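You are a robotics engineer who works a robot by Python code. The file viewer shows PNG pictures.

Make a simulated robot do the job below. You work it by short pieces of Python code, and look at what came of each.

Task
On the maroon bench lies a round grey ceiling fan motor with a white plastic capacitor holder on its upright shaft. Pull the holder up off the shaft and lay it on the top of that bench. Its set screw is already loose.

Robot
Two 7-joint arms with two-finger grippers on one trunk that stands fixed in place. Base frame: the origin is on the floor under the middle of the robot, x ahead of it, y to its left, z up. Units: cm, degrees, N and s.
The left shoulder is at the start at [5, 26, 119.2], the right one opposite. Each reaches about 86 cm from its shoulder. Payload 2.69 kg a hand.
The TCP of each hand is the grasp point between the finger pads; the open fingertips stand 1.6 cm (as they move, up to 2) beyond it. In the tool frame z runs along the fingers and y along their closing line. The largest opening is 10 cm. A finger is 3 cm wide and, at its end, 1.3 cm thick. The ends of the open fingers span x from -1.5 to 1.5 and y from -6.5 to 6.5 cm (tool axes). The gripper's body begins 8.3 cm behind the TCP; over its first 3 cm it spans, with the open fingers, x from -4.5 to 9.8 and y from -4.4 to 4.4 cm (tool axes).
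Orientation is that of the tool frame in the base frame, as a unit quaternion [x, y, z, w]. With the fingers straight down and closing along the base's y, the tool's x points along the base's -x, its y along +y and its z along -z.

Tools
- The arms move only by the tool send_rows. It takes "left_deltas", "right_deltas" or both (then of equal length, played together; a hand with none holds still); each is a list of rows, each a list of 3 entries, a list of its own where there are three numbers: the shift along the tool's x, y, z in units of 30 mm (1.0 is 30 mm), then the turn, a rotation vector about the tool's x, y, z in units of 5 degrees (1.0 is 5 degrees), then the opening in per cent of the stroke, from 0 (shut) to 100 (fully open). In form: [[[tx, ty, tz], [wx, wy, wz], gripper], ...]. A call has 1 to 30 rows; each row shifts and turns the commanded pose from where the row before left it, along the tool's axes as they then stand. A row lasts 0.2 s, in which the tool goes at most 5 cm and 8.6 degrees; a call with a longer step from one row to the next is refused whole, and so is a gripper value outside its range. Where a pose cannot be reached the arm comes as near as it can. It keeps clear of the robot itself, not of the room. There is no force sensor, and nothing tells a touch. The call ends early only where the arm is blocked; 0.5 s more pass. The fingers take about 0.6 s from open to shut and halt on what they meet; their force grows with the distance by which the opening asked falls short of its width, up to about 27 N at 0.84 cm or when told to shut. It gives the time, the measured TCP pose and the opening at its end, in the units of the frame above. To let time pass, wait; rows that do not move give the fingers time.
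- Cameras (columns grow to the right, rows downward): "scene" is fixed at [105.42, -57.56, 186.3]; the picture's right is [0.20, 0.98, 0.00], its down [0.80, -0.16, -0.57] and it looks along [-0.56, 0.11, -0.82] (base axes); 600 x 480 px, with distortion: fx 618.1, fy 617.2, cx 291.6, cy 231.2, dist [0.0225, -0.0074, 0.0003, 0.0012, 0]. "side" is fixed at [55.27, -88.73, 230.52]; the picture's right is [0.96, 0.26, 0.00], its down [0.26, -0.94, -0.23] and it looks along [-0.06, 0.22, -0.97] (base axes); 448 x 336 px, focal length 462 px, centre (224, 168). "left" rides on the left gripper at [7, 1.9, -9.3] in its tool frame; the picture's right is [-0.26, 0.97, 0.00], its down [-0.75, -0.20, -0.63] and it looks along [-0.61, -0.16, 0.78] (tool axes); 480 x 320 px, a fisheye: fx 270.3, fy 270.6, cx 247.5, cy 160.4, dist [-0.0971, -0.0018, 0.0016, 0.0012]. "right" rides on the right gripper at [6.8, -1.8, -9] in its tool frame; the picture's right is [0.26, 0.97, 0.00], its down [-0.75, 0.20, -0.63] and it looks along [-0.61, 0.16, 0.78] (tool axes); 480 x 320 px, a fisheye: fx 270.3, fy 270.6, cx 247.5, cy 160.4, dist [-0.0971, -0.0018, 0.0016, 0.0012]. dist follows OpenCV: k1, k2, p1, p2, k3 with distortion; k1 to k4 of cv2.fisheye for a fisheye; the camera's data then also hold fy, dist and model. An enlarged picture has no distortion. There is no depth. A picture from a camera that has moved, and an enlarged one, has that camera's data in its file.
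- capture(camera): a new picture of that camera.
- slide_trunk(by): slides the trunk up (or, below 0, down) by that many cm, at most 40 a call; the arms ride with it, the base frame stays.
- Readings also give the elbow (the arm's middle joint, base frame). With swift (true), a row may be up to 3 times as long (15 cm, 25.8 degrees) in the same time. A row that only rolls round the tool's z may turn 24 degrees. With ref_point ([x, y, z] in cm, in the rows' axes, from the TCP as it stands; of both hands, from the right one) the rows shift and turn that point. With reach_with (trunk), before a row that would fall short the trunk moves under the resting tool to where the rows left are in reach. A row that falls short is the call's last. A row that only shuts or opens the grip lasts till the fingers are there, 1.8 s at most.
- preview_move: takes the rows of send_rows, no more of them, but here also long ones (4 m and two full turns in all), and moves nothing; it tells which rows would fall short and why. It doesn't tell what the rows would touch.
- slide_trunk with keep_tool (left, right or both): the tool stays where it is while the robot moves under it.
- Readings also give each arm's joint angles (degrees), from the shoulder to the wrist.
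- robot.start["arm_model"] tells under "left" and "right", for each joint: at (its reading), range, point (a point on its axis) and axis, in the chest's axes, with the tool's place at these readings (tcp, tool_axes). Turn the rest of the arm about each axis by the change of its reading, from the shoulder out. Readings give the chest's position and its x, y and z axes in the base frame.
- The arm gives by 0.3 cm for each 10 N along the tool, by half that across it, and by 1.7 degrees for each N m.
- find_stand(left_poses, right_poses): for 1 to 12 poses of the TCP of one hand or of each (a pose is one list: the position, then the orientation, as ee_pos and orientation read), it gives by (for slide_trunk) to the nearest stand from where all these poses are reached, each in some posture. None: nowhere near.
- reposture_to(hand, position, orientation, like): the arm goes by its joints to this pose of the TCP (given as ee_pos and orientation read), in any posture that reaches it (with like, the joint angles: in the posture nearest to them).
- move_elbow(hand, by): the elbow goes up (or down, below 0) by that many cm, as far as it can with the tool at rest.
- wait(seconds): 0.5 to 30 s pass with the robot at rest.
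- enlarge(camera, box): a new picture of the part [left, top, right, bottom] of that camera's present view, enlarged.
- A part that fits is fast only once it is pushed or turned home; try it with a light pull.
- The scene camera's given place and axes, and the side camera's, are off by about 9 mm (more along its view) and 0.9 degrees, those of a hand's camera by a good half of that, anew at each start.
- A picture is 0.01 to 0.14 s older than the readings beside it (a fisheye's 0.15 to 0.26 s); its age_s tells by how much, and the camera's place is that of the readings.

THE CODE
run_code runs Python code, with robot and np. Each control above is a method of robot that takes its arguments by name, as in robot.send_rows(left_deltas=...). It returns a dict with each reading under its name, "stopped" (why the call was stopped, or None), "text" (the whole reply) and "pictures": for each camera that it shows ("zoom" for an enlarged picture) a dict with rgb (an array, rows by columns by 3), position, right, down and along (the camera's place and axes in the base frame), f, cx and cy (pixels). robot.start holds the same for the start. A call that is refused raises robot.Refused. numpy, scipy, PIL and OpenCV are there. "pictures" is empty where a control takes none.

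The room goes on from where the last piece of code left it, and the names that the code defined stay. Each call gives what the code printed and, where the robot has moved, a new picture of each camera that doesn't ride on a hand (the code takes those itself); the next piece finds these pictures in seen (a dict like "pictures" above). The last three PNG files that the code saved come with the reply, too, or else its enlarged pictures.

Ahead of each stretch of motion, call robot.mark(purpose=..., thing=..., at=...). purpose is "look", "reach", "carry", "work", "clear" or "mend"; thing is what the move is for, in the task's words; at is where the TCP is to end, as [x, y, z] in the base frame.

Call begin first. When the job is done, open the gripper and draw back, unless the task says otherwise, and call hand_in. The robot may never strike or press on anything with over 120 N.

Request:
begin()

```text
The code runs in /workdir/runs/start0.
time: 0.0
left_ee_pos: [37.18, -5.81, 123.73]
left_orientation: [0.0, 1.0, 0.0, 0.0]
left_gripper_width: 9.98
left_joint angles: [118.1, 1.1, -78.2, 81.9, -62.9, 104.7, -92.7]
left_elbow: [33.81, 24.6, 135.17]
right_ee_pos: [17.19, -62.57, 114.53]
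right_orientation: [0.0, 1.0, 0.0, 0.001]
right_gripper_width: 9.98
right_joint angles: [124.2, 10.4, 79.0, 107.5, 56.8, 83.6, 60.6]
right_elbow: [31.4, -33.65, 137.59]
trunk travel left (down, up): [-25.0, 7.3]
chest position: [-0.01, -0.03, 119.3]
chest axes: [[1.0, -0.0002, 0.0], [0.0002, 1.0, 0.0], [0.0, 0.0, 1.0]]
at 0 s; pictures: scene, side
```

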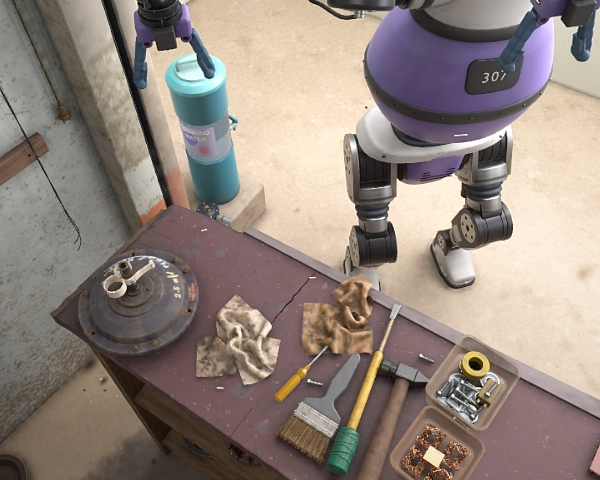

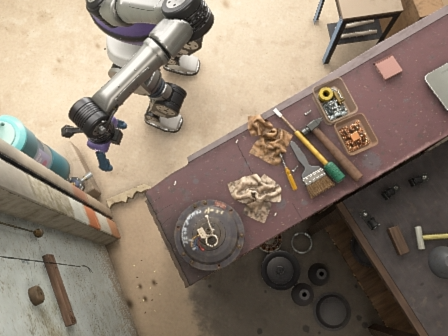

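```python
from PIL import Image
print(robot.start.keys())
for k,v in robot.start['pictures'].items():
    print(k,{a:b for a,b in v.items() if a!='rgb'})
print(robot.start['arm_model'])
z1=robot.enlarge(camera='scene',box=[75,235,175,315])
z2=robot.enlarge(camera='side',box=[172,205,247,261])
z3=robot.enlarge(camera='scene',box=[40,190,290,390])
for z in (z1,z2,z3):
    print({a:b for a,b in z['pictures']['zoom'].items() if a!='rgb'}, z['pictures']['zoom']['rgb'].shape)
```

```text
dict_keys(['stopped', 'text', 'time', 'left_ee_pos', 'left_orientation', 'left_gripper_width', 'left_joint angles', 'left_elbow', 'right_ee_pos', 'right_orientation', 'right_gripper_width', 'right_joint angles', 'right_elbow', 'trunk travel left (down, up)', 'chest position', 'chest axes', 'pictures', 'arm_model'])
scene {'position': array([105.42, -57.56, 186.3 ]), 'right': array([0.1973, 0.9803, 0.    ]), 'down': array([ 0.8024, -0.1615, -0.5746]), 'along': array([-0.5633,  0.1134, -0.8185]), 'f': 618.1, 'cx': 291.6, 'cy': 231.2, 'fy': 617.2, 'dist': array([ 0.0225, -0.0074,  0.0003,  0.0012,  0.    ]), 'model': 'radial', 'age_s': 0.07}
right {'position': array([ 10.34, -64.33, 123.65]), 'right': array([-0.258 ,  0.9662,  0.0012]), 'down': array([0.75  , 0.1995, 0.6307]), 'along': array([ 0.6091,  0.1636, -0.7761]), 'f': 270.3, 'cx': 247.5, 'cy': 160.4, 'fy': 270.6, 'dist': array([-0.0971, -0.0018,  0.0016,  0.0012]), 'model': 'fisheye', 'age_s': 0.188}
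left {'position': array([ 30.25,  -3.99, 132.92]), 'right': array([ 2.555e-01,  9.668e-01, -4.000e-04]), 'down': array([ 0.7514, -0.1984,  0.6293]), 'along': array([ 0.6083, -0.1611, -0.7772]), 'f': 270.3, 'cx': 247.5, 'cy': 160.4, 'fy': 270.6, 'dist': array([-0.0971, -0.0018,  0.0016,  0.0012]), 'model': 'fisheye', 'age_s': 0.222}
side {'position': array([ 55.27, -88.73, 230.52]), 'right': array([0.9643, 0.2646, 0.    ]), 'down': array([ 0.2574, -0.938 , -0.2324]), 'along': array([-0.0615,  0.2241, -0.9726]), 'f': 461.6, 'cx': 224.0, 'cy': 168.0, 'age_s': 0.086}
{'left': {'at': [118.15, 1.11, -78.25, 81.87, -62.94, 104.67, -92.73], 'range': [[-66.0, 170.0], [-23.0, 147.0], [-147.0, 147.0], [2.0, 144.0], [-164.0, 164.0], [-115.0, 115.0], [-172.0, 172.0]], 'point': [[5.0, 19.14, 0.0], [5.0, 26.0, 0.0], [13.73, 26.19, 4.67], [33.93, 24.68, 15.94], [36.17, 15.1, 19.42], [37.17, -5.93, 24.93], [37.18, -5.93, 19.43]], 'axis': [[0.0, -1.0, 0.0], [-0.4717, 0.0, 0.8817], [-0.8816, -0.0193, -0.4716], [0.4653, -0.2037, -0.8614], [-0.046, 0.9663, -0.2533], [0.9989, 0.0476, 0.0001], [-0.0001, 0.0, 1.0]], 'slides': [False, False, False, False, False, False, False], 'tcp': [37.18, -5.93, 4.43], 'tool_axes': [[-1.0, 0.0001, -0.0001], [0.0001, 1.0, 0.0], [0.0001, 0.0, -1.0]]}, 'right': {'at': [124.21, 10.43, 79.03, 107.52, 56.79, 83.57, 60.63], 'range': [[-66.0, 170.0], [-23.0, 147.0], [-147.0, 147.0], [2.0, 144.0], [-164.0, 164.0], [-115.0, 115.0], [-172.0, 172.0]], 'point': [[5.0, -19.14, 0.0], [5.0, -26.0, 0.0], [13.05, -27.79, 5.47], [31.33, -33.9, 18.36], [27.74, -43.7, 18.31], [17.15, -62.55, 15.88], [17.15, -62.55, 10.38]], 'axis': [[0.0, -1.0, 0.0], [0.5623, 0.0, -0.827], [0.8133, -0.181, 0.553], [0.5235, -0.1871, -0.8312], [-0.4869, -0.8663, -0.1116], [0.8717, -0.49, 0.0004], [0.0002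, -0.0005, -1.0]], 'slides': [False, False, False, False, False, False, False], 'tcp': [17.15, -62.56, -4.62], 'tool_axes': [[-1.0, -0.0005, -0.0002], [-0.0005, 1.0, -0.0005], [0.0002, -0.0005, -1.0]]}}
{'position': array([105.42, -57.56, 186.3 ]), 'right': array([0.1973, 0.9803, 0.    ]), 'down': array([ 0.8024, -0.1615, -0.5746]), 'along': array([-0.5633,  0.1134, -0.8185]), 'f': 3694.9, 'cx': 1294.8, 'cy': -22.4, 'age_s': 0.07} (479, 600, 3)
{'position': array([ 55.27, -88.73, 230.52]), 'right': array([0.9643, 0.2646, 0.    ]), 'down': array([ 0.2574, -0.938 , -0.2324]), 'along': array([-0.0615,  0.2241, -0.9726]), 'f': 2757.1, 'cx': 310.6, 'cy': -220.3, 'age_s': 0.086} (336, 448, 3)
{'position': array([105.42, -57.56, 186.3 ]), 'right': array([0.1973, 0.9803, 0.    ]), 'down': array([ 0.8024, -0.1615, -0.5746]), 'along': array([-0.5633,  0.1134, -0.8185]), 'f': 1479.5, 'cx': 602.3, 'cy': 98.6, 'age_s': 0.07} (479, 600, 3)
at 0 s; pictures: 002_zoom.png, 003_zoom.png, 004_zoom.png
```

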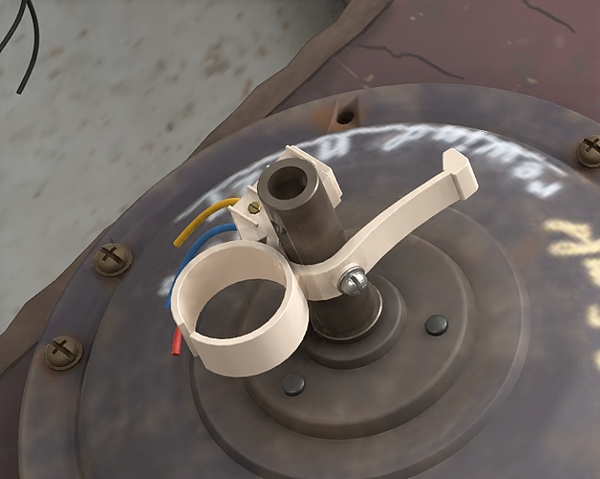

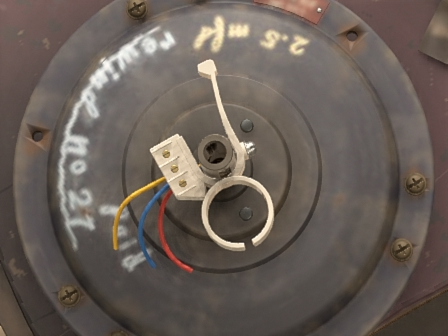

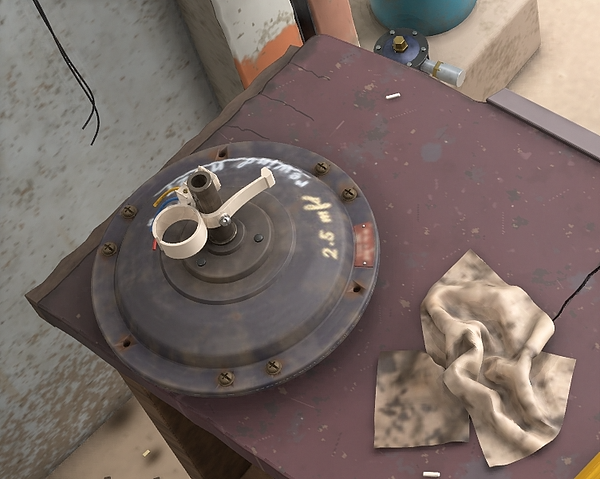

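```python
import cv2
Z1=z1['pictures']['zoom'];Z2=z2['pictures']['zoom'];Z3=z3['pictures']['zoom']
SC=robot.start['pictures']['scene'];SD=robot.start['pictures']['side']
def ray(c,u,v):
    if 'dist' in c and c.get('model')=='fisheye':
        K=np.array([[c['f'],0,c['cx']],[0,c.get('fy',c['f']),c['cy']],[0,0,1]])
        p=cv2.fisheye.undistortPoints(np.array([[[u,v]]],float),K,np.array(c['dist'],float))[0,0]
    elif 'dist' in c:
        K=np.array([[c['f'],0,c['cx']],[0,c.get('fy',c['f']),c['cy']],[0,0,1]])
        p=cv2.undistortPoints(np.array([[[u,v]]],float),K,np.array(c['dist'],float))[0,0]
    else:
        p=((u-c['cx'])/c['f'],(v-c['cy'])/c['f'])
    d=p[0]*np.array(c['right'])+p[1]*np.array(c['down'])+np.array(c['along'])
    return np.array(c['position'],float),d/np.linalg.norm(d)
def tri(*obs):
    A=np.zeros((3,3));b=np.zeros(3);rs=[ray(*o) for o in obs]
    for p,d in rs:
        M=np.eye(3)-np.outer(d,d);A+=M;b+=M@p
    x=np.linalg.solve(A,b)
    return x,[round(float(np.linalg.norm(np.cross(x-p,d))),2) for p,d in rs]
def onz(c,u,v,z):
    p,d=ray(c,u,v);return p+d*(z-p[2])/d[2]
def proj(c,P):
    q=np.array(P,float)-c['position'];x,y,z=q@c['right'],q@c['down'],q@c['along']
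    if 'dist' in c:
        K=np.array([[c['f'],0,c['cx']],[0,c.get('fy',c['f']),c['cy']],[0,0,1]])
        if c.get('model')=='fisheye':
            return cv2.fisheye.distortPoints(np.array([[[x/z,y/z]]]),K,np.array(c['dist'],float))[0,0]
        return cv2.projectPoints(np.array([[x,y,z]]),np.zeros(3),np.zeros(3),K,np.array(c['dist'],float))[0][0,0]
    return np.array([c['cx']+c['f']*x/z,c['cy']+c['f']*y/z])
np.set_printoptions(precision=2,suppress=True)
for n,a,b in [('shaft top',(288,183),(214,150)),('ring top',(232,289),(237,212)),('arm tip',(456,158),(206,67)),('screw',(354,283),(250,148)),('rivet1',(436,324),(247,126)),('rivet2',(294,384),(246,214)),('hole',(346,117),(37,135)),('term',(254,208),(183,184)),('yellow end',(177,244),(116,248)),('red end',(176,354),(192,270)),('scr',(112,258),(69,295))]:
    print(n,*tri((Z1,*a),(Z2,*b)))
for n,a,b in [('corner1',(172,204),(146,193)),('corner2',(51,314),(188,287)),('scr',(312,278),(242,140)),('white',(204,230),(171,184))]:
    print(n,*tri((SC,*a),(SD,*b)))
z4=robot.enlarge(camera='side',box=[130,140,310,295])
Z4=z4['pictures']['zoom']
Image.fromarray(Z2['rgb'][40:290,90:290]).resize((800,1000),Image.BICUBIC).save('a.png')
Image.fromarray(Z1['rgb'][120:400,140:500]).resize((1080,840),Image.BICUBIC).save('b.png')
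Image.fromarray(Z4['rgb']).resize((Z4['rgb'].shape[1]*2,Z4['rgb'].shape[0]*2),Image.BICUBIC).save('c.png')
```

```text
shaft top [ 46.66 -75.71  97.99] [1.42, 1.42]
ring top [ 48.34 -77.98  95.57] [1.53, 1.53]
arm tip [ 44.99 -71.52  95.28] [1.54, 1.54]
screw [ 48.1  -74.75  94.45] [1.5, 1.5]
rivet1 [ 47.42 -73.24  90.31] [1.6, 1.6]
rivet2 [ 48.52 -77.52  90.11] [1.6, 1.6]
hole [ 36.77 -76.18  86.37] [1.62, 1.62]
term [ 45.43 -77.35  95.1 ] [1.52, 1.52]
yellow end [ 42.63 -80.87  89.59] [1.59, 1.59]
red end [ 46.64 -80.94  89.84] [1.58, 1.58]
scr [ 40.67 -83.64  86.41] [1.63, 1.63]
corner1 [ 23.12 -67.98  82.84] [1.56, 1.56]
corner2 [ 44.33 -92.7   82.2 ] [1.75, 1.75]
scr [ 48.96 -43.63  87.06] [1.49, 1.49]
white [ 29.71 -62.43  80.76] [1.76, 1.76]
at 0 s; pictures: a.png, b.png, c.png
```

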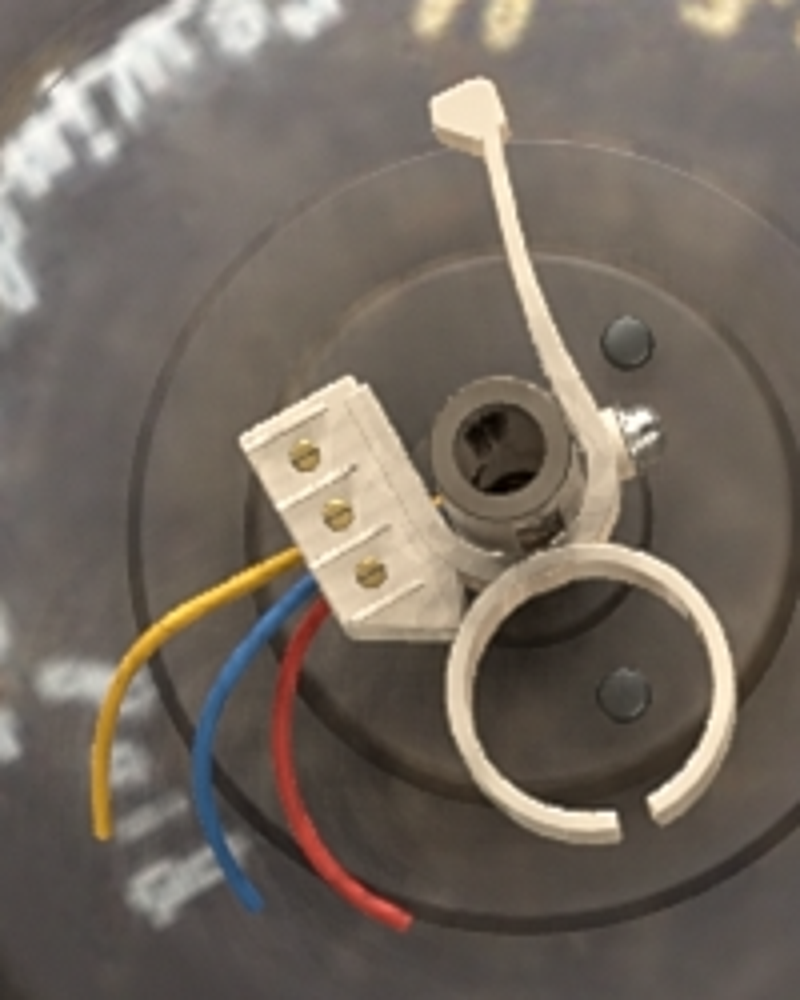

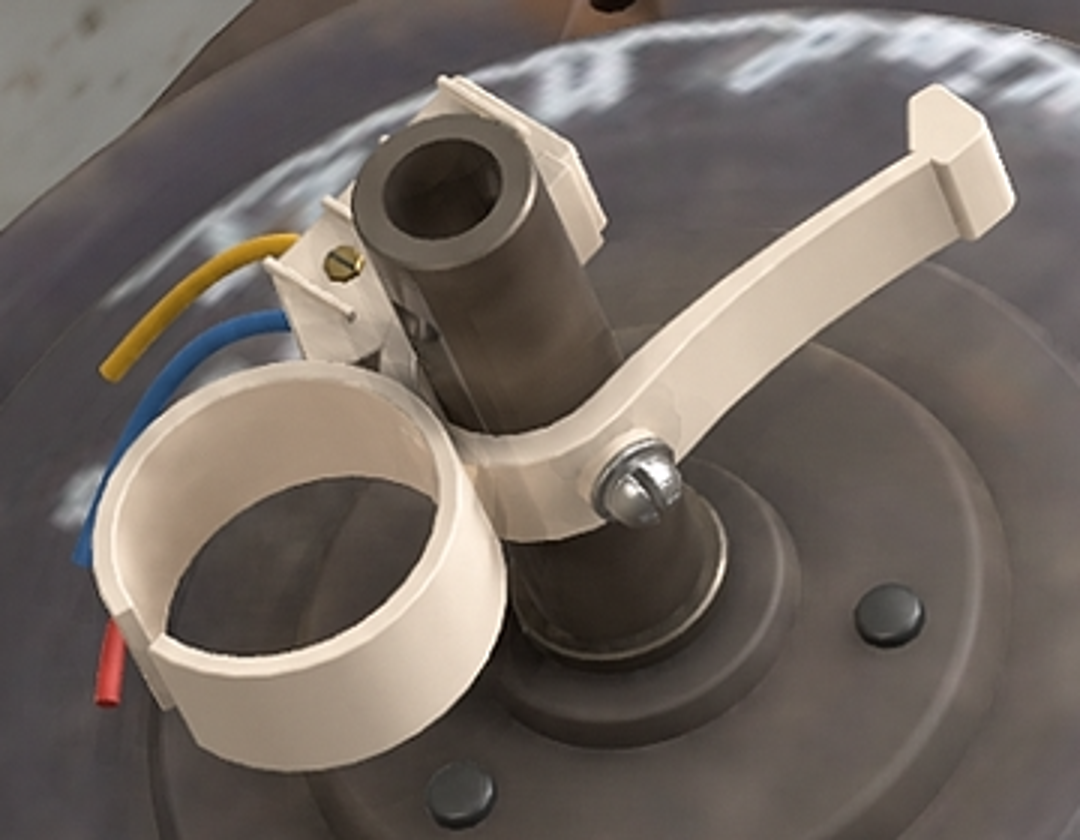

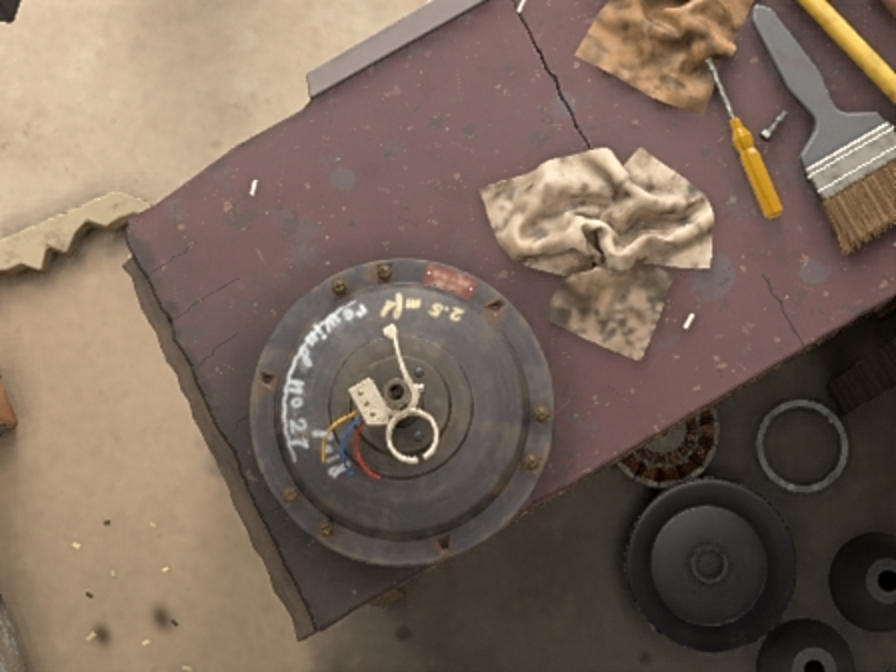

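```python
r=robot.capture(camera='right');R0=r['pictures']['right']
Image.fromarray(R0['rgb']).resize((1200,800),Image.BICUBIC).save('a.png')
c=proj(R0,[46.7,-75.7,96]);print(c)
zz=robot.enlarge(camera='right',box=[int(c[0]-45),int(c[1]-30),int(c[0]+45),int(c[1]+30)]);RZ0=zz['pictures']['zoom']
print({a:b for a,b in RZ0.items() if a!='rgb'},RZ0['rgb'].shape)
Image.fromarray(RZ0['rgb']).resize((RZ0['rgb'].shape[1]*2,RZ0['rgb'].shape[0]*2),Image.BICUBIC).save('b.png')
l=robot.capture(camera='left');L0=l['pictures']['left']
Image.fromarray(L0['rgb']).resize((1200,800),Image.BICUBIC).save('c.png')
```

```text
[128.47 204.58]
{'position': array([ 10.34, -64.33, 123.65]), 'right': array([-0.26,  0.97,  0.  ]), 'down': array([0.75, 0.2 , 0.63]), 'along': array([ 0.61,  0.16, -0.78]), 'f': 992.6, 'cx': 763.3, 'cy': 43.3, 'age_s': 0.188} (480, 480, 3)
at 0 s; pictures: a.png, b.png, c.png
```

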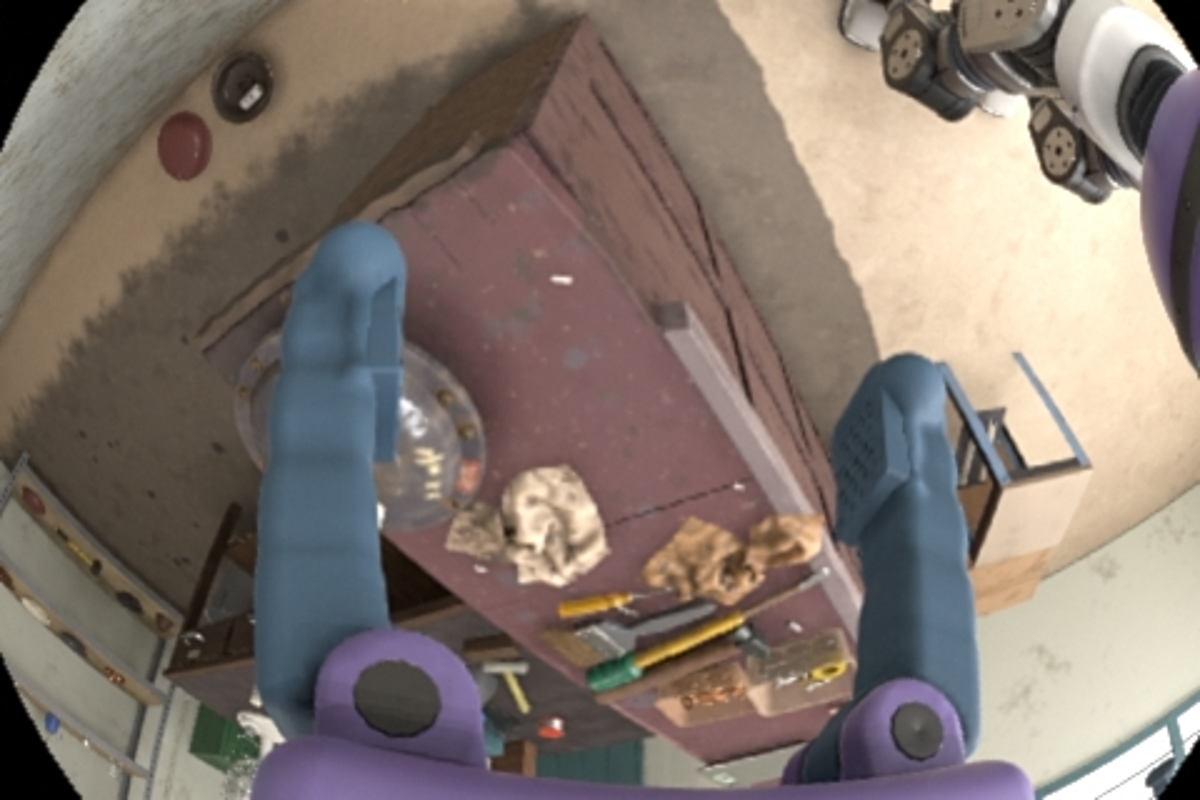

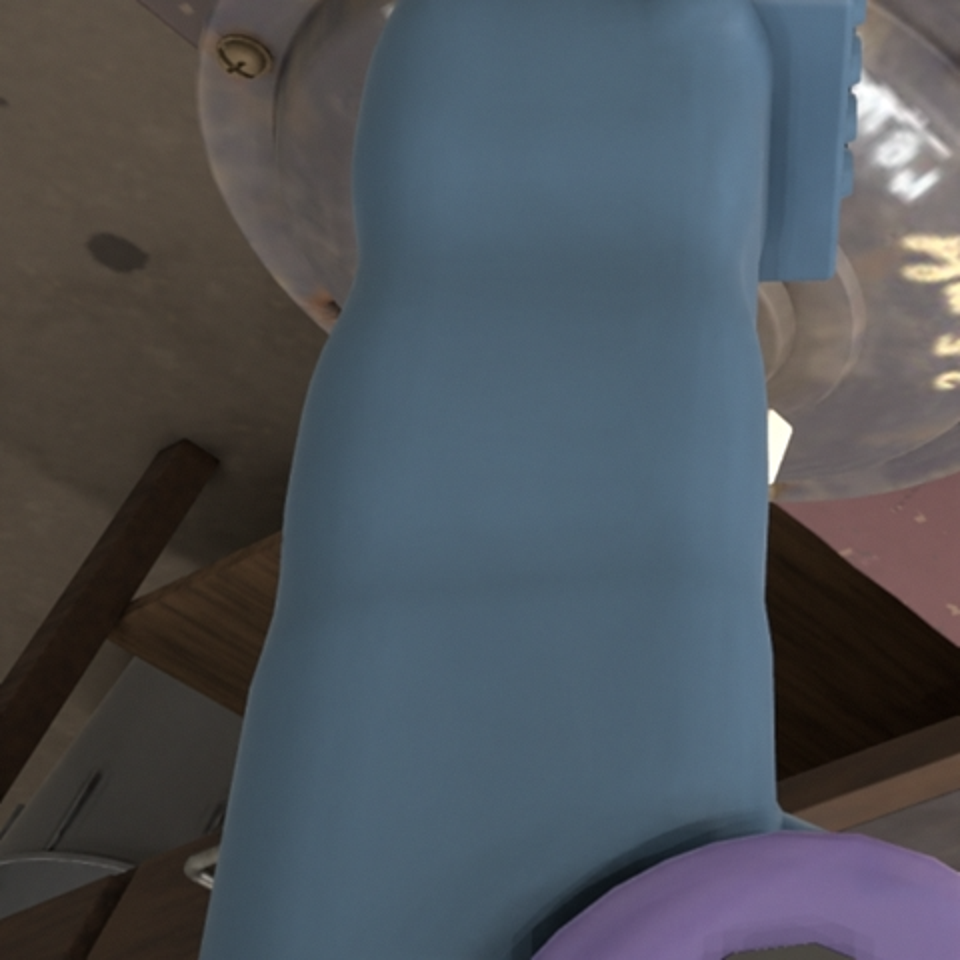

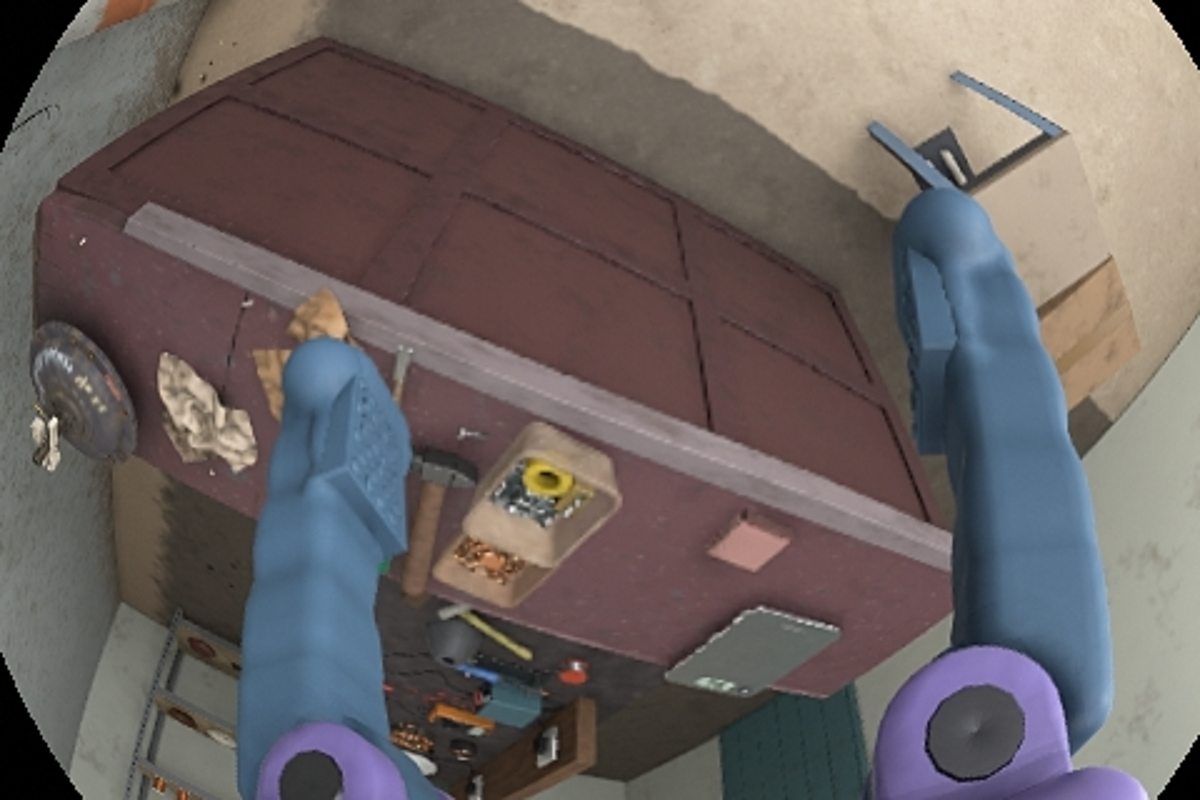

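```python
zz=robot.enlarge(camera='left',box=[0,150,45,195]);LZ0=zz['pictures']['zoom']
print({a:b for a,b in LZ0.items() if a!='rgb'},LZ0['rgb'].shape)
def sv(c,n,s=2): Image.fromarray(c['rgb']).resize((int(c['rgb'].shape[1]*s),int(c['rgb'].shape[0]*s)),Image.BICUBIC).save(n)
sv(LZ0,'a.png')
sv(SC,'b.png',2);sv(SD,'c.png',3)
```

```text
{'position': array([ 30.25,  -3.99, 132.92]), 'right': array([ 0.26,  0.97, -0.  ]), 'down': array([ 0.75, -0.2 ,  0.63]), 'along': array([ 0.61, -0.16, -0.78]), 'f': 778.2, 'cx': 1279.9, 'cy': 176.8, 'age_s': 0.222} (480, 480, 3)
at 0 s; pictures: a.png, b.png, c.png
```

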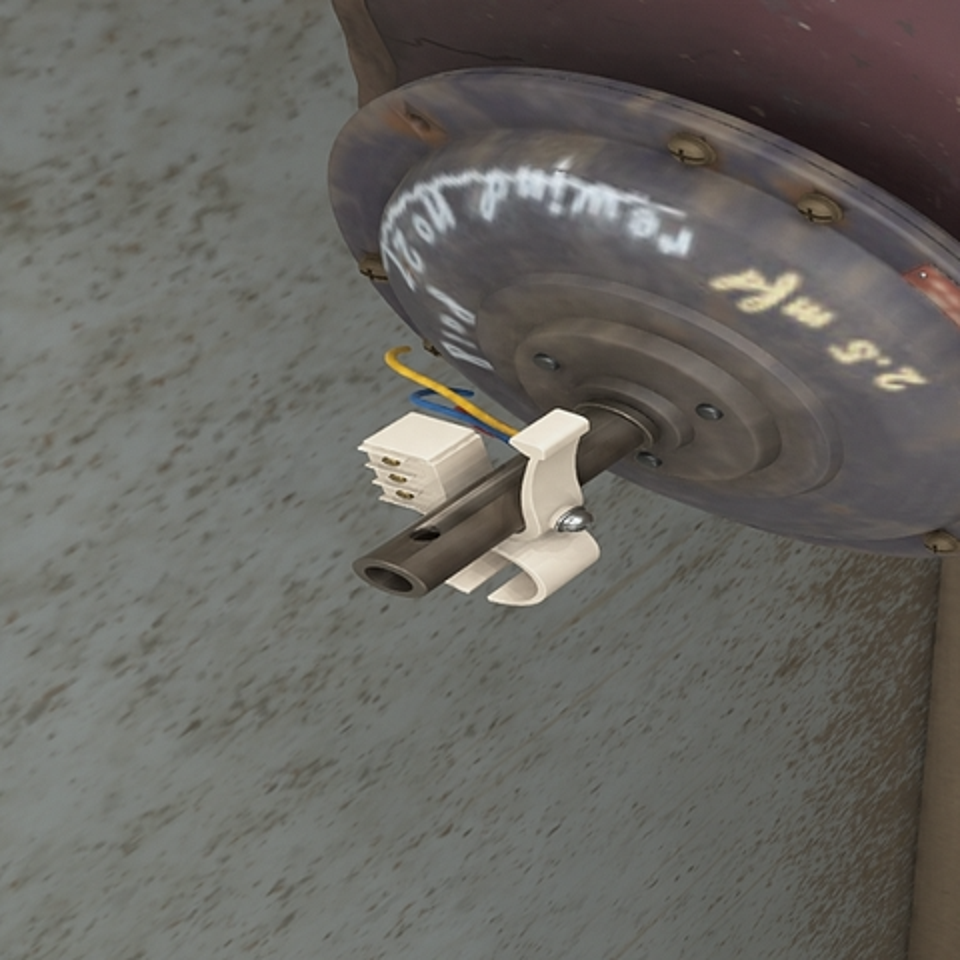

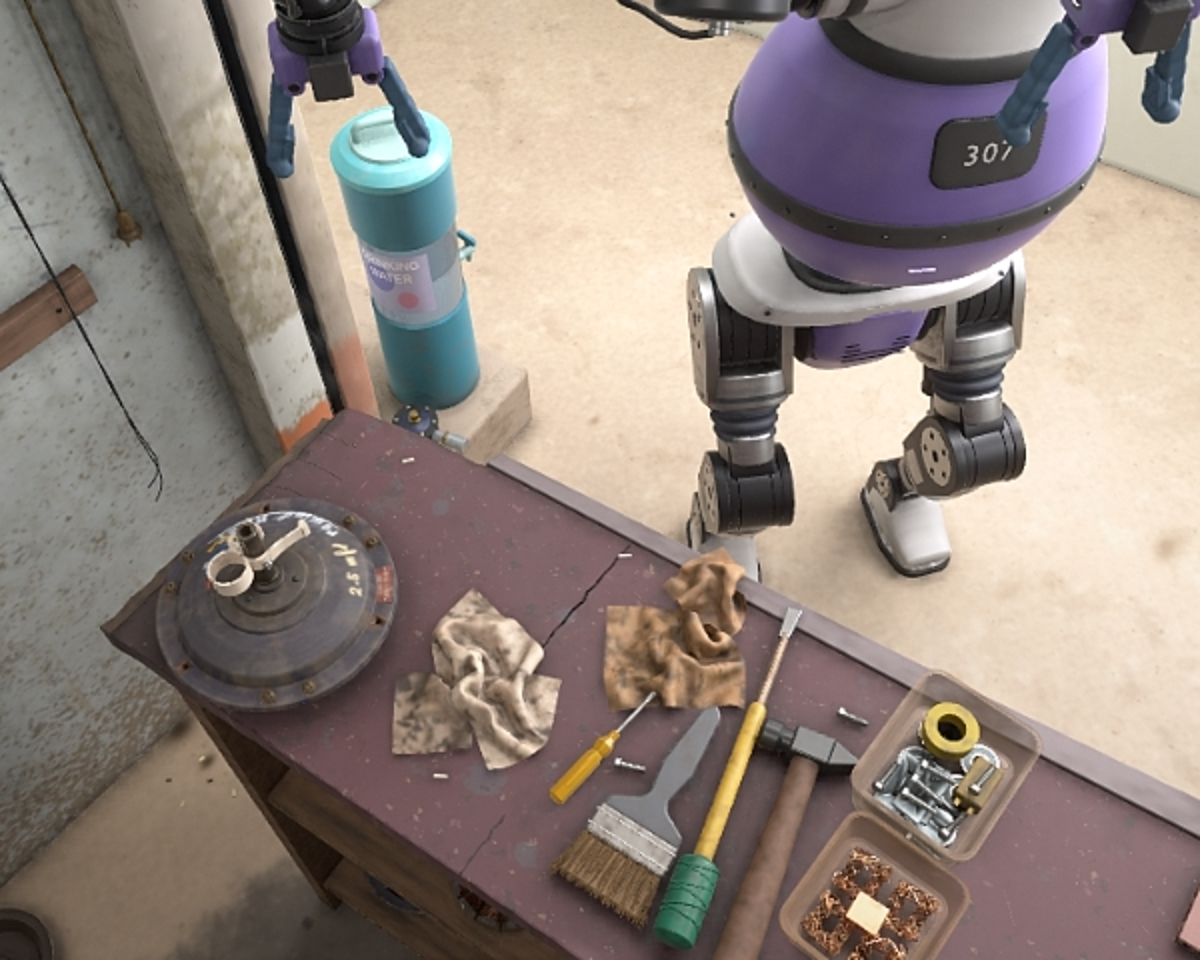

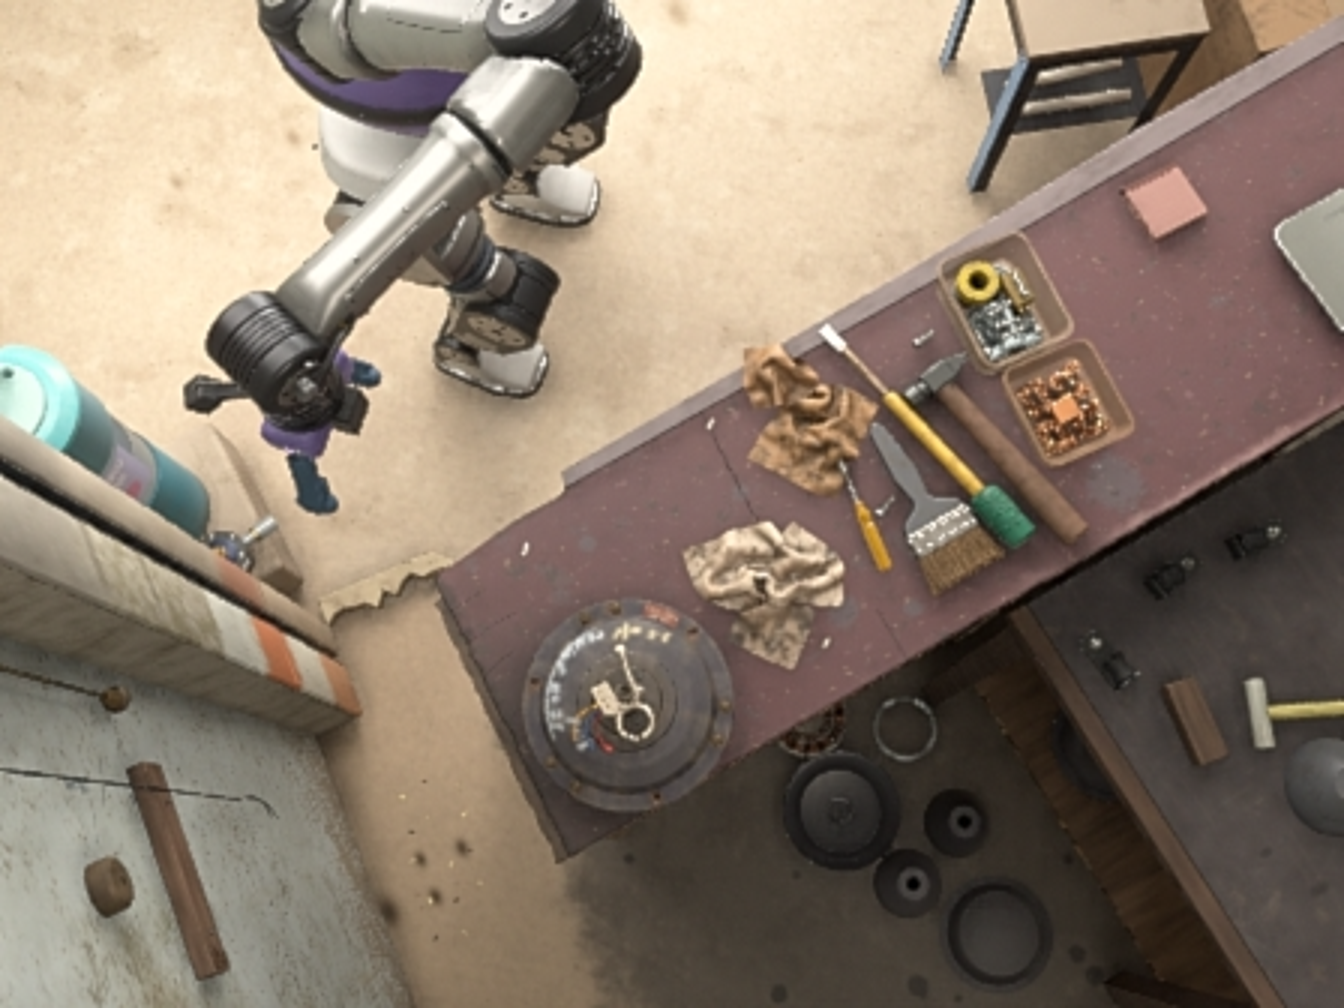

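```python
from scipy.optimize import least_squares
from scipy.spatial.transform import Rotation as Rot
def up(p,s): return ((p[0]+.5)/s-.5,(p[1]+.5)/s-.5)
OBS={
'chip1':[('sc',SC,up((408,460),2)),('sd',SD,up((524,549),3)),('r',R0,up((561,279),2.5)),('l',L0,up((83,241),2.5))],
'chip2':[('sc',SC,up((625,555),2)),('sd',SD,up((711,424),3)),('r',R0,up((739,486),2.5)),('l',L0,up((247,303),2.5))],
'chip3':[('sc',SC,up((440,776),2)),('sd',SD,up((827,642),3)),('r',R0,up((481,570),2.5)),('l',L0,up((211,471),2.5))],
'screwb':[('sc',SC,up((852,716),2)),('sd',SD,up((923,337),3)),('r',R0,up((795,627),2.5)),('l',L0,up((470,434),2.5))],
'yring':[('sc',SC,up((951,724),2)),('sd',SD,up((977,280),3)),('r',R0,up((828,671),2.5)),('l',L0,up((548,480),2.5))],
'shaft':[('sc',Z1,(288,183)),('sd',Z2,(214,150)),('l',LZ0,up((388,578),2))],
'riv1':[('sc',Z1,(436,324)),('sd',Z2,(247,126)),('l',LZ0,up((709,411),2))],
'riv2':[('sc',Z1,(294,384)),('sd',Z2,(246,214)),('l',LZ0,up((650,460),2))],
'hole':[('sc',Z1,(346,117)),('sd',Z2,(37,135)),('l',LZ0,up((417,122),2))],
'setscrew':[('sc',Z1,(354,283)),('sd',Z2,(250,148)),('l',LZ0,up((575,520),2))],
'rimscr':[('sc',Z1,(112,258)),('sd',Z2,(69,295)),('l',LZ0,up((374,268),2)),('r',RZ0,up((243,58),2))],
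'ring':[('sc',Z1,(232,289)),('sd',Z2,(237,212))],
'armtip':[('sc',Z1,(456,158)),('sd',Z2,(207,66))],
'term3':[('sc',Z1,(254,208)),('sd',Z2,(183,183)),('l',LZ0,up((405,494),2))],
'term1':[('sd',Z2,(166,153.5)),('l',LZ0,up((391,461),2))],
'yend':[('sc',Z1,(177,244)),('sd',Z2,(116,248)),('l',LZ0,up((409,350),2))],
'redend':[('sc',Z1,(176,354)),('sd',Z2,(192,270))],
'rf1':[('sc',SC,up((283,168),2)),('sd',SD,up((322,504),3))],
'rf2':[('sc',SC,up((419,146),2)),('sd',SD,up((370,378),3))],
'lf1':[('sc',SC,up((1015,134),2))],
'lf2':[('sc',SC,up((1166,112),2))],
}
KNOWN={'rf1':[17.19,-68.3,113.6],'rf2':[17.19,-56.85,113.6],'lf1':[37.18,-11.5,122.8],'lf2':[37.18,-0.1,122.8]}
CAMS=['sc','sd','r','l']
def corr(c,e):
    # e: shift and turn in the camera's own axes
    M=np.array([c['right'],c['down'],c['along']],float).T
    U,_,Vt=np.linalg.svd(M);M=U@Vt
    M2=M@Rot.from_rotvec(np.radians(e[3:])).as_matrix()
    d=dict(c);d['position']=np.array(c['position'])+M@e[:3];d['right'],d['down'],d['along']=M2.T
    return d
def BA(OBS,KNOWN,verbose=True,bench=('chip1','chip2','chip3')):
    names=list(OBS)
    x0=[np.zeros(24)]
    for n in names:
        x0.append(np.array(KNOWN[n],float) if n in KNOWN else tri(*[(c,*p) for _,c,p in OBS[n]])[0])
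    x0=np.concatenate(x0)
    def res(x,det=False):
        E=dict(zip(CAMS,x[:24].reshape(4,6)));P=dict(zip(names,x[24:].reshape(-1,3)));r=[]
        for k in CAMS:
            s=1 if k in('sc','sd') else .55
            r+=list(E[k][:3]/(np.array([.5,.5,.8])*s))+list(E[k][3:]/(.55*s))
        for n in names:
            ee=[]
            for k,c,p in OBS[n]:
                sig=(0.7 if 'dist' in c else 2.0) if n not in KNOWN else 1.5
                e=(proj(corr(c,E[k]),P[n])-p);ee.append(np.round(e,1).tolist());r+=list(e/sig)
            if n in KNOWN: r+=list((P[n]-KNOWN[n])/.3)
            if det: print(n,P[n],ee)
        for b in bench[1:]: r.append((P[b][2]-P[bench[0]][2])/.1)
        return np.array(r)
    s=least_squares(res,x0,loss='soft_l1',f_scale=2)
    if verbose: res(s.x,True);print(s.x[:24].reshape(4,6),s.cost)
    return dict(zip(CAMS,s.x[:24].reshape(4,6))),dict(zip(names,s.x[24:].reshape(-1,3)))
E,P=BA(OBS,KNOWN)
```

```text
chip1 [ 31.05 -62.67  86.55] [[0.9, -0.1], [-0.5, 0.1], [-1.6, 0.3], [0.6, -1.7]]
chip2 [ 46.4  -44.18  86.55] [[-0.4, 0.0], [-0.8, 0.6], [0.1, 0.9], [0.3, -0.8]]
chip3 [ 64.23 -63.97  86.52] [[0.3, -0.3], [-1.1, 1.1], [-1.3, 1.3], [0.6, -0.9]]
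screwb [ 66.38 -28.68  86.87] [[-0.1, 0.0], [-0.4, 1.7], [0.4, -0.0], [0.1, 0.2]]
yring [ 70.24 -22.09  90.6 ] [[0.2, 0.5], [-0.2, 1.2], [2.0, 0.1], [-1.0, -0.0]]
shaft [ 46.67 -75.75 101.79] [[0.5, -1.0], [0.6, 1.8], [0.4, -0.2]]
riv1 [ 47.31 -73.36  94.27] [[0.5, 0.7], [-0.9, -0.0], [-0.7, 0.6]]
riv2 [ 48.47 -77.48  94.32] [[0.4, 0.9], [-0.3, -0.4], [-1.2, 0.0]]
hole [ 37.09 -76.24  90.93] [[-0.8, -0.6], [-0.3, -0.6], [1.3, 0.3]]
setscrew [ 48.02 -74.82  98.33] [[0.5, -0.3], [-0.1, 1.1], [0.1, 0.3]]
rimscr [ 41.23 -83.33  91.7 ] [[-2.1, -1.3], [4.2, -1.4], [0.0, 8.3], [1.5, -6.0]]
ring [ 48.3  -77.91  99.54] [[-0.3, 0.2], [-0.1, -0.6]]
armtip [ 45.   -71.64  99.09] [[-0.1, 0.1], [-0.0, -0.3]]
term3 [ 45.46 -77.31  99.07] [[0.3, 0.0], [-0.3, 0.4], [-0.1, 0.3]]
term1 [ 44.3  -76.17  99.06] [[0.0, 0.0], [-0.0, -0.0]]
yend [ 42.83 -80.73  94.05] [[0.1, 0.9], [-0.1, -0.6], [-1.0, -0.2]]
redend [ 46.72 -80.79  94.3 ] [[0.0, -0.0], [0.0, 0.1]]
rf1 [ 17.35 -68.4  113.58] [[0.4, 0.1], [-1.1, -0.4]]
rf2 [ 17.37 -56.57 113.66] [[-0.6, 0.8], [-2.4, 0.0]]
lf1 [ 37.19 -11.58 122.73] [[0.3, -0.2]]
lf2 [ 37.43   0.25 122.83] [[-1.5, -0.4]]
[[-0.03 -0.21 -0.03  0.35 -1.08  0.79]
 [-0.1  -0.06  0.73  0.75 -0.18 -0.32]
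 [-0.15 -0.24 -0.77 -0.68  0.4   0.39]
 [-0.16 -0.07 -0.12  0.01 -0.45 -0.35]] 45.99411301880187
at 0 s; pictures: none, as the robot has not moved
```

```python
zz=robot.enlarge(camera='right',box=[310,130,410,230]);RF=zz['pictures']['zoom'];sv(RF,'a.png')
zz=robot.enlarge(camera='right',box=[95,80,205,190]);RF2=zz['pictures']['zoom'];sv(RF2,'b.png')
Image.fromarray(LZ0['rgb'][160:320,160:340]).resize((1080,960),Image.BICUBIC).save('c.png')
for c in (RF,RF2): print(c['f'],c['cx'],c['cy'],c['rgb'].shape)
```

```text
933.2 -221.6 153.1 (480, 480, 3)
895.3 622.8 346.3 (480, 480, 3)
at 0 s; pictures: a.png, b.png, c.png
```

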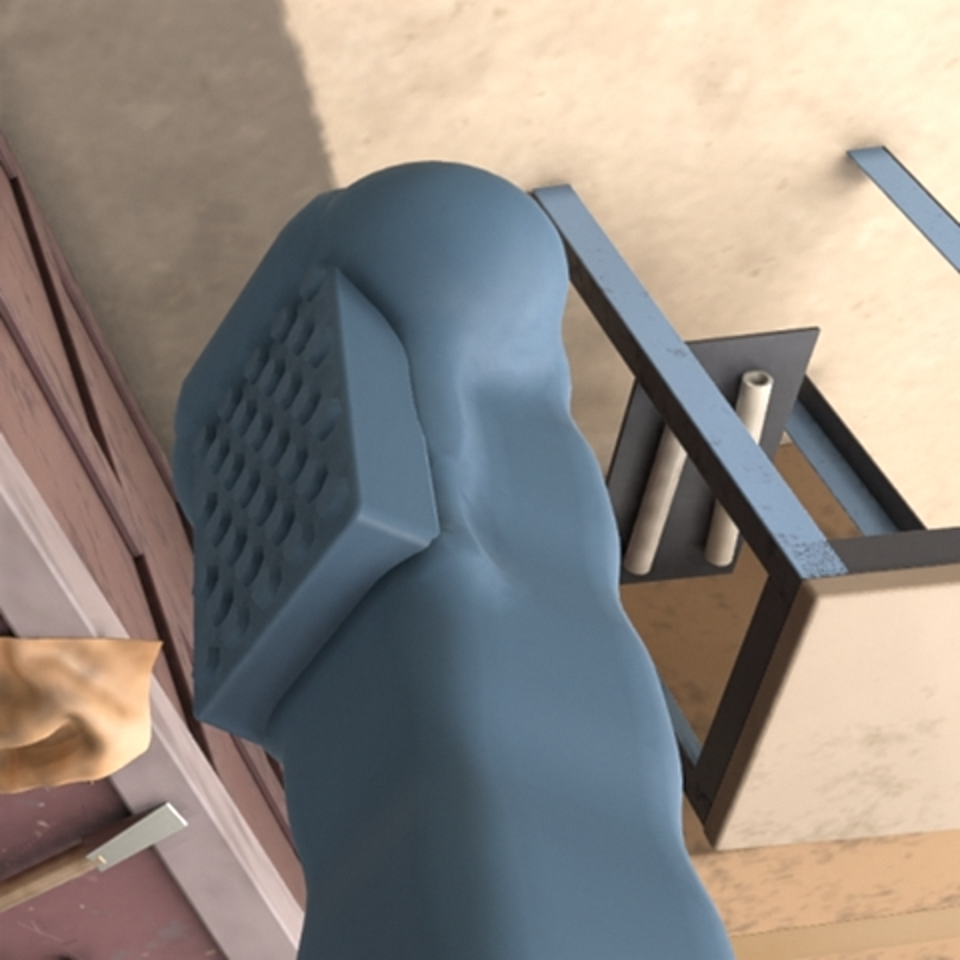

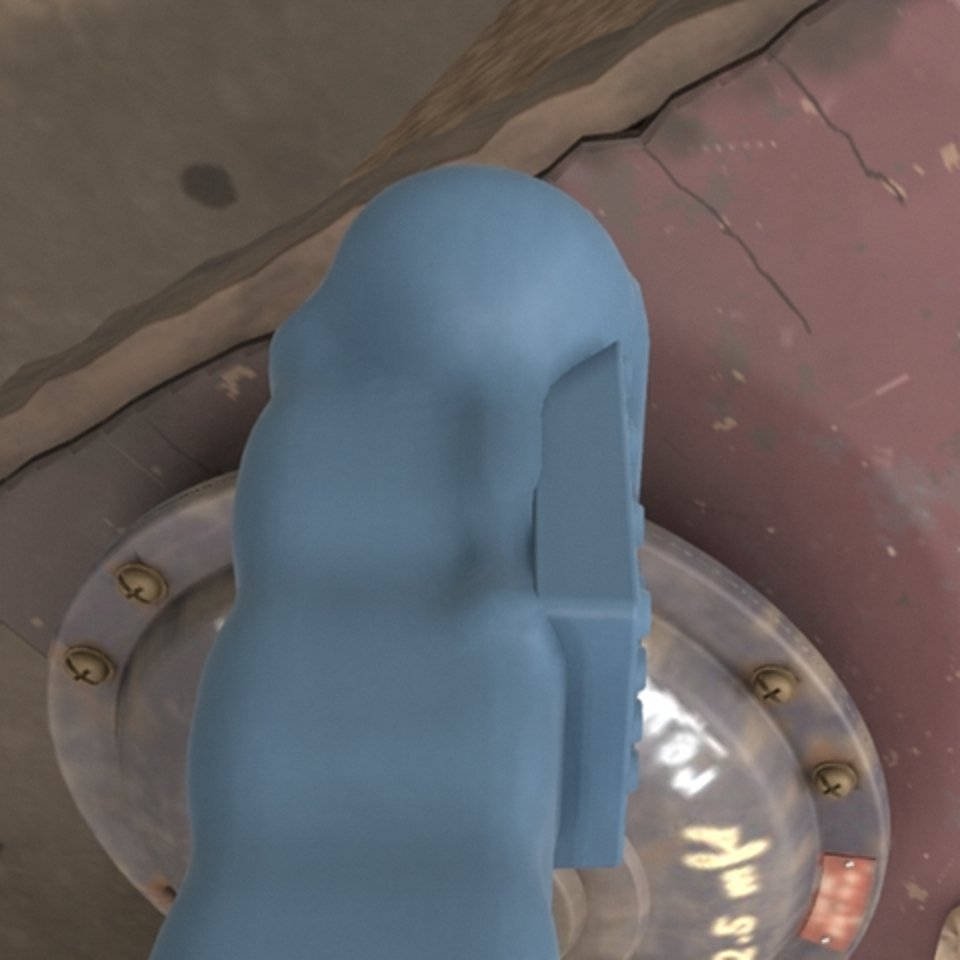

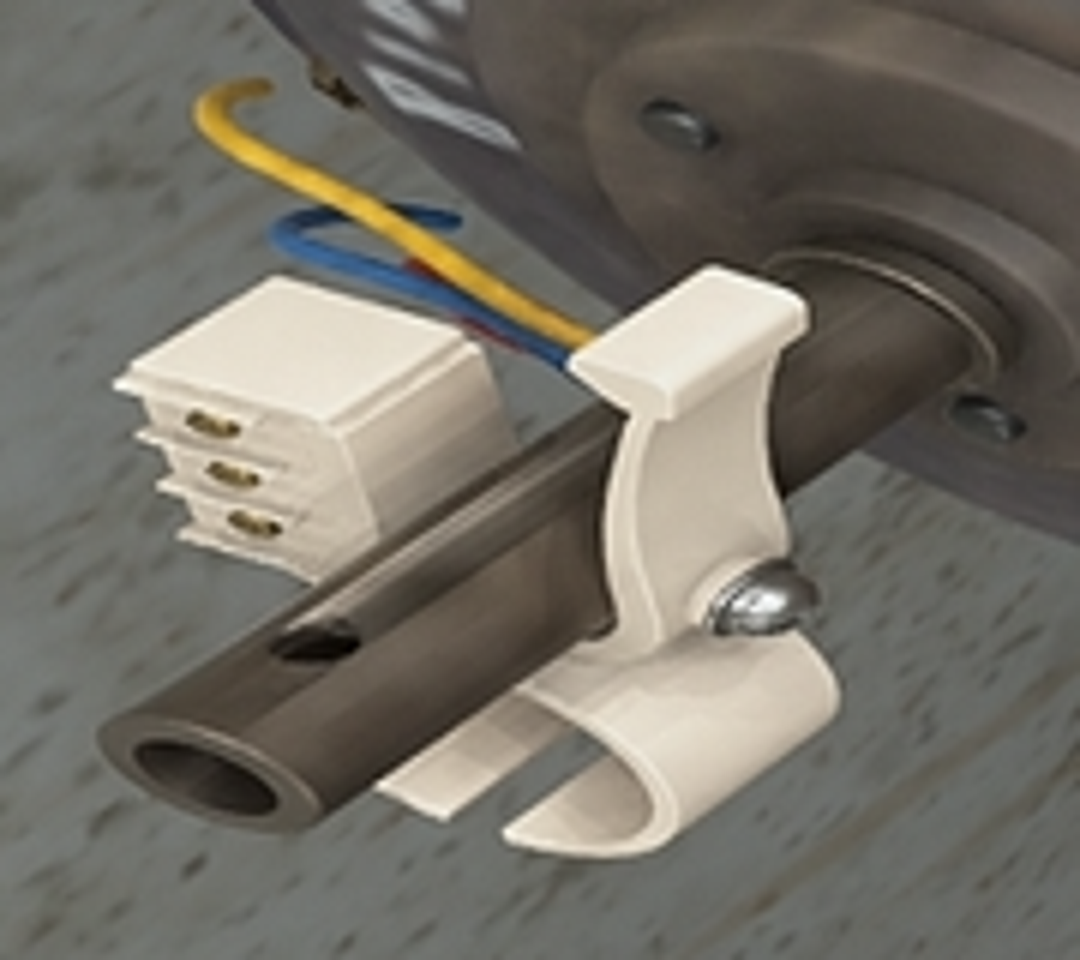

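```python
z1c,z2c,lzc=corr(Z1,E['sc']),corr(Z2,E['sd']),corr(LZ0,E['l'])
def A(p): q=up(p,4);return (q[0]+90,q[1]+40)
def B(p): q=up(p,3);return (q[0]+140,q[1]+120)
def C(p): q=up(p,6);return (q[0]+160,q[1]+160)
def onvert(c,p,xy):
    o,d=ray(c,*p);t=((np.array(xy[:2])-o[:2])@d[:2])/(d[:2]@d[:2]);return o+t*d
to=tri((z2c,*A((243,442))),(lzc,*C((130,370))));print('term outer top',to, 'bottom',onvert(lzc,C((275,278)),to[0]))
ti=tri((z2c,*A((362,384))),(lzc,*C((338,428))));print('term inner top',ti,'bottom',onvert(lzc,C((478,345)),ti[0]))
at=tri((z2c,*A((485,78))),(lzc,*C((665,390))),(z1c,*B((980,125))));print('arm tip',at,onvert(lzc,C((800,300)),at[0]),onvert(z1c,B((1015,205)),at[0]))
rg=tri((z2c,*A((660,820))),(z1c,*B((150,650))));print('ring gap',rg)
rf=onz(z1c,*B((230,672)),99.54);print('ring front top',rf,onvert(z1c,B((275,770)),rf))
print('yellow', tri((z2c,*A((295,553))),(lzc,*C((400,228)))))
S=P['shaft']
t1=onz(z2c,*A((243,442)),99.05);t2=onz(z2c,*A((347,635)),99.05)
u=(t2-t1)/np.linalg.norm(t2-t1);n=np.array([-u[1],u[0],0]);print(u,n,np.degrees(np.arctan2(u[1],u[0])))
for nm,p,z in [('t1',(243,442),99.05),('t2',(347,635),99.05),('t3',(460,635),99.05),('screw tip',(665,432),98.33),('boss',(630,440),98.8),('collar',(612,480),99),('armtip',(485,78),99.05),('armtip2',(508,130),99.05),('armmid',(545,320),99.05),('ringc',(592,692),99.54),('ringR',(735,692),99.54),('ringfar',(620,840),99.54)]:
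    q=onz(z2c,*A(p),z);print(nm,q,'u,n',round((q-S)@u,2),round((q-S)@n,2))
# pads
Rt=Rot.from_quat(robot.start['right_orientation']).as_matrix();T0=np.array(robot.start['right_ee_pos'])
for cam,pts,yy in ((RF,[(336,268),(360,515),(198,716),(195,460)],5),(RF2,[(617,343),(636,605),(622,866)],-5)):
  for e in (np.zeros(6),E['r']):
    cc=corr(cam,e);out=[]
    for p in pts:
        o,d=ray(cc,*up(p,2));o=Rt.T@(o-T0);d=Rt.T@d;out.append(np.round(o+d*(yy-o[1])/d[1],2).tolist())
    print(out)
```

```text
term outer top (array([ 43.54, -76.22,  99.04]), [0.0, 0.0]) bottom [ 43.52 -76.22  97.67]
term inner top (array([ 44.7 , -75.17,  98.98]), [0.0, 0.0]) bottom [ 44.74 -75.16  97.68]
arm tip (array([ 45.11, -71.32,  99.  ]), [0.05, 0.02, 0.05]) [ 45.12 -71.32  97.63] [ 45.11 -71.33  97.57]
ring gap (array([ 49.51, -79.14,  99.43]), [0.03, 0.03])
ring front top [ 49.95 -78.38  99.54] [ 49.97 -78.43  97.78]
yellow (array([ 44.08, -77.1 ,  96.19]), [0.2, 0.2])
[ 0.7  -0.71  0.  ] [0.71 0.7  0.  ] -45.296377039037175
t1 [ 43.54 -76.22  99.05] u,n -1.87 -2.56
t2 [ 45.37 -78.06  99.05] u,n 0.73 -2.56
t3 [ 46.65 -77.7   99.05] u,n 1.37 -1.39
screw tip [ 48.28 -74.68  98.33] u,n 0.37 1.89
boss [ 47.93 -74.93  98.8 ] u,n 0.3 1.47
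collar [ 47.87 -75.46  99.  ] u,n 0.64 1.05
armtip [ 45.09 -71.28  99.05] u,n -4.29 2.01
armtip2 [ 45.53 -71.81  99.05] u,n -3.6 1.96
armmid [ 46.58 -73.86  99.05] u,n -1.4 1.26
ringc [ 48.35 -77.96  99.54] u,n 2.76 -0.36
ringR [ 49.97 -77.51  99.54] u,n 3.57 1.1
ringfar [ 49.14 -79.52  99.54] u,n 4.42 -0.9
[[1.01, 5.0, 0.35], [0.31, 5.0, -1.19], [-1.74, 5.0, -1.12], [-0.87, 5.0, 0.47]]
[[1.35, 5.0, 0.05], [0.62, 5.0, -1.53], [-1.5, 5.0, -1.48], [-0.59, 5.0, 0.15]]
[[-1.48, -5.0, 4.45], [-5.33, -5.0, 5.81], [-9.38, -5.0, 5.97]]
[[-0.57, -5.0, 3.29], [-4.29, -5.0, 4.6], [-8.15, -5.0, 4.71]]
at 0 s; pictures: none, as the robot has not moved
```

```python
zz=robot.enlarge(camera='scene',box=[120,5,230,95]);GF=zz['pictures']['zoom'];sv(GF,'a.png')
zz=robot.enlarge(camera='scene',box=[490,0,600,85]);GF2=zz['pictures']['zoom'];sv(GF2,'b.png')
def frame(az,lean):
    u=np.array([np.cos(np.radians(az)),np.sin(np.radians(az)),0]);y=np.array([-u[1],u[0],0])
    z=np.sin(np.radians(lean))*u+np.array([0,0,-np.cos(np.radians(lean))]);x=np.cross(y,z)
    return Rot.from_matrix(np.array([x,y,z]).T)
def rows_from(p0,R0_,poses):
    rows=[];p=np.array(p0,float);R=R0_
    for q,Q,g in poses:
        rows.append([(R.inv().apply(np.array(q)-p)/3).tolist(),(np.degrees((R.inv()*Q).as_rotvec())/5).tolist(),float(g)]);p=np.array(q,float);R=Q
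    return rows
G=S+u*(-0.1)+n*(-0.33);G[2]=99.1;print(G)
p0=np.array(robot.start['right_ee_pos']);Q0=Rot.from_quat(robot.start['right_orientation'])
for lean in (0,5,10,15):
    Q=frame(-45.3,lean)
    pl=np.array([37,-59,88.5])
    r=robot.preview_move(right_deltas=rows_from(p0,Q0,[(G+[0,0,8]-3*u,Q,70),(G,Q,70),(G+[0,0,7],Q,0),(pl+[0,0,14],Q,0),(pl,Q,0)]))
    print(lean,r['text'])
```

```text
[ 46.37 -75.91  99.1 ]
0 every row is in reach
5 every row is in reach
10 every row is in reach
15 every row is in reach
at 0 s; pictures: scene, side, a.png, b.png
```

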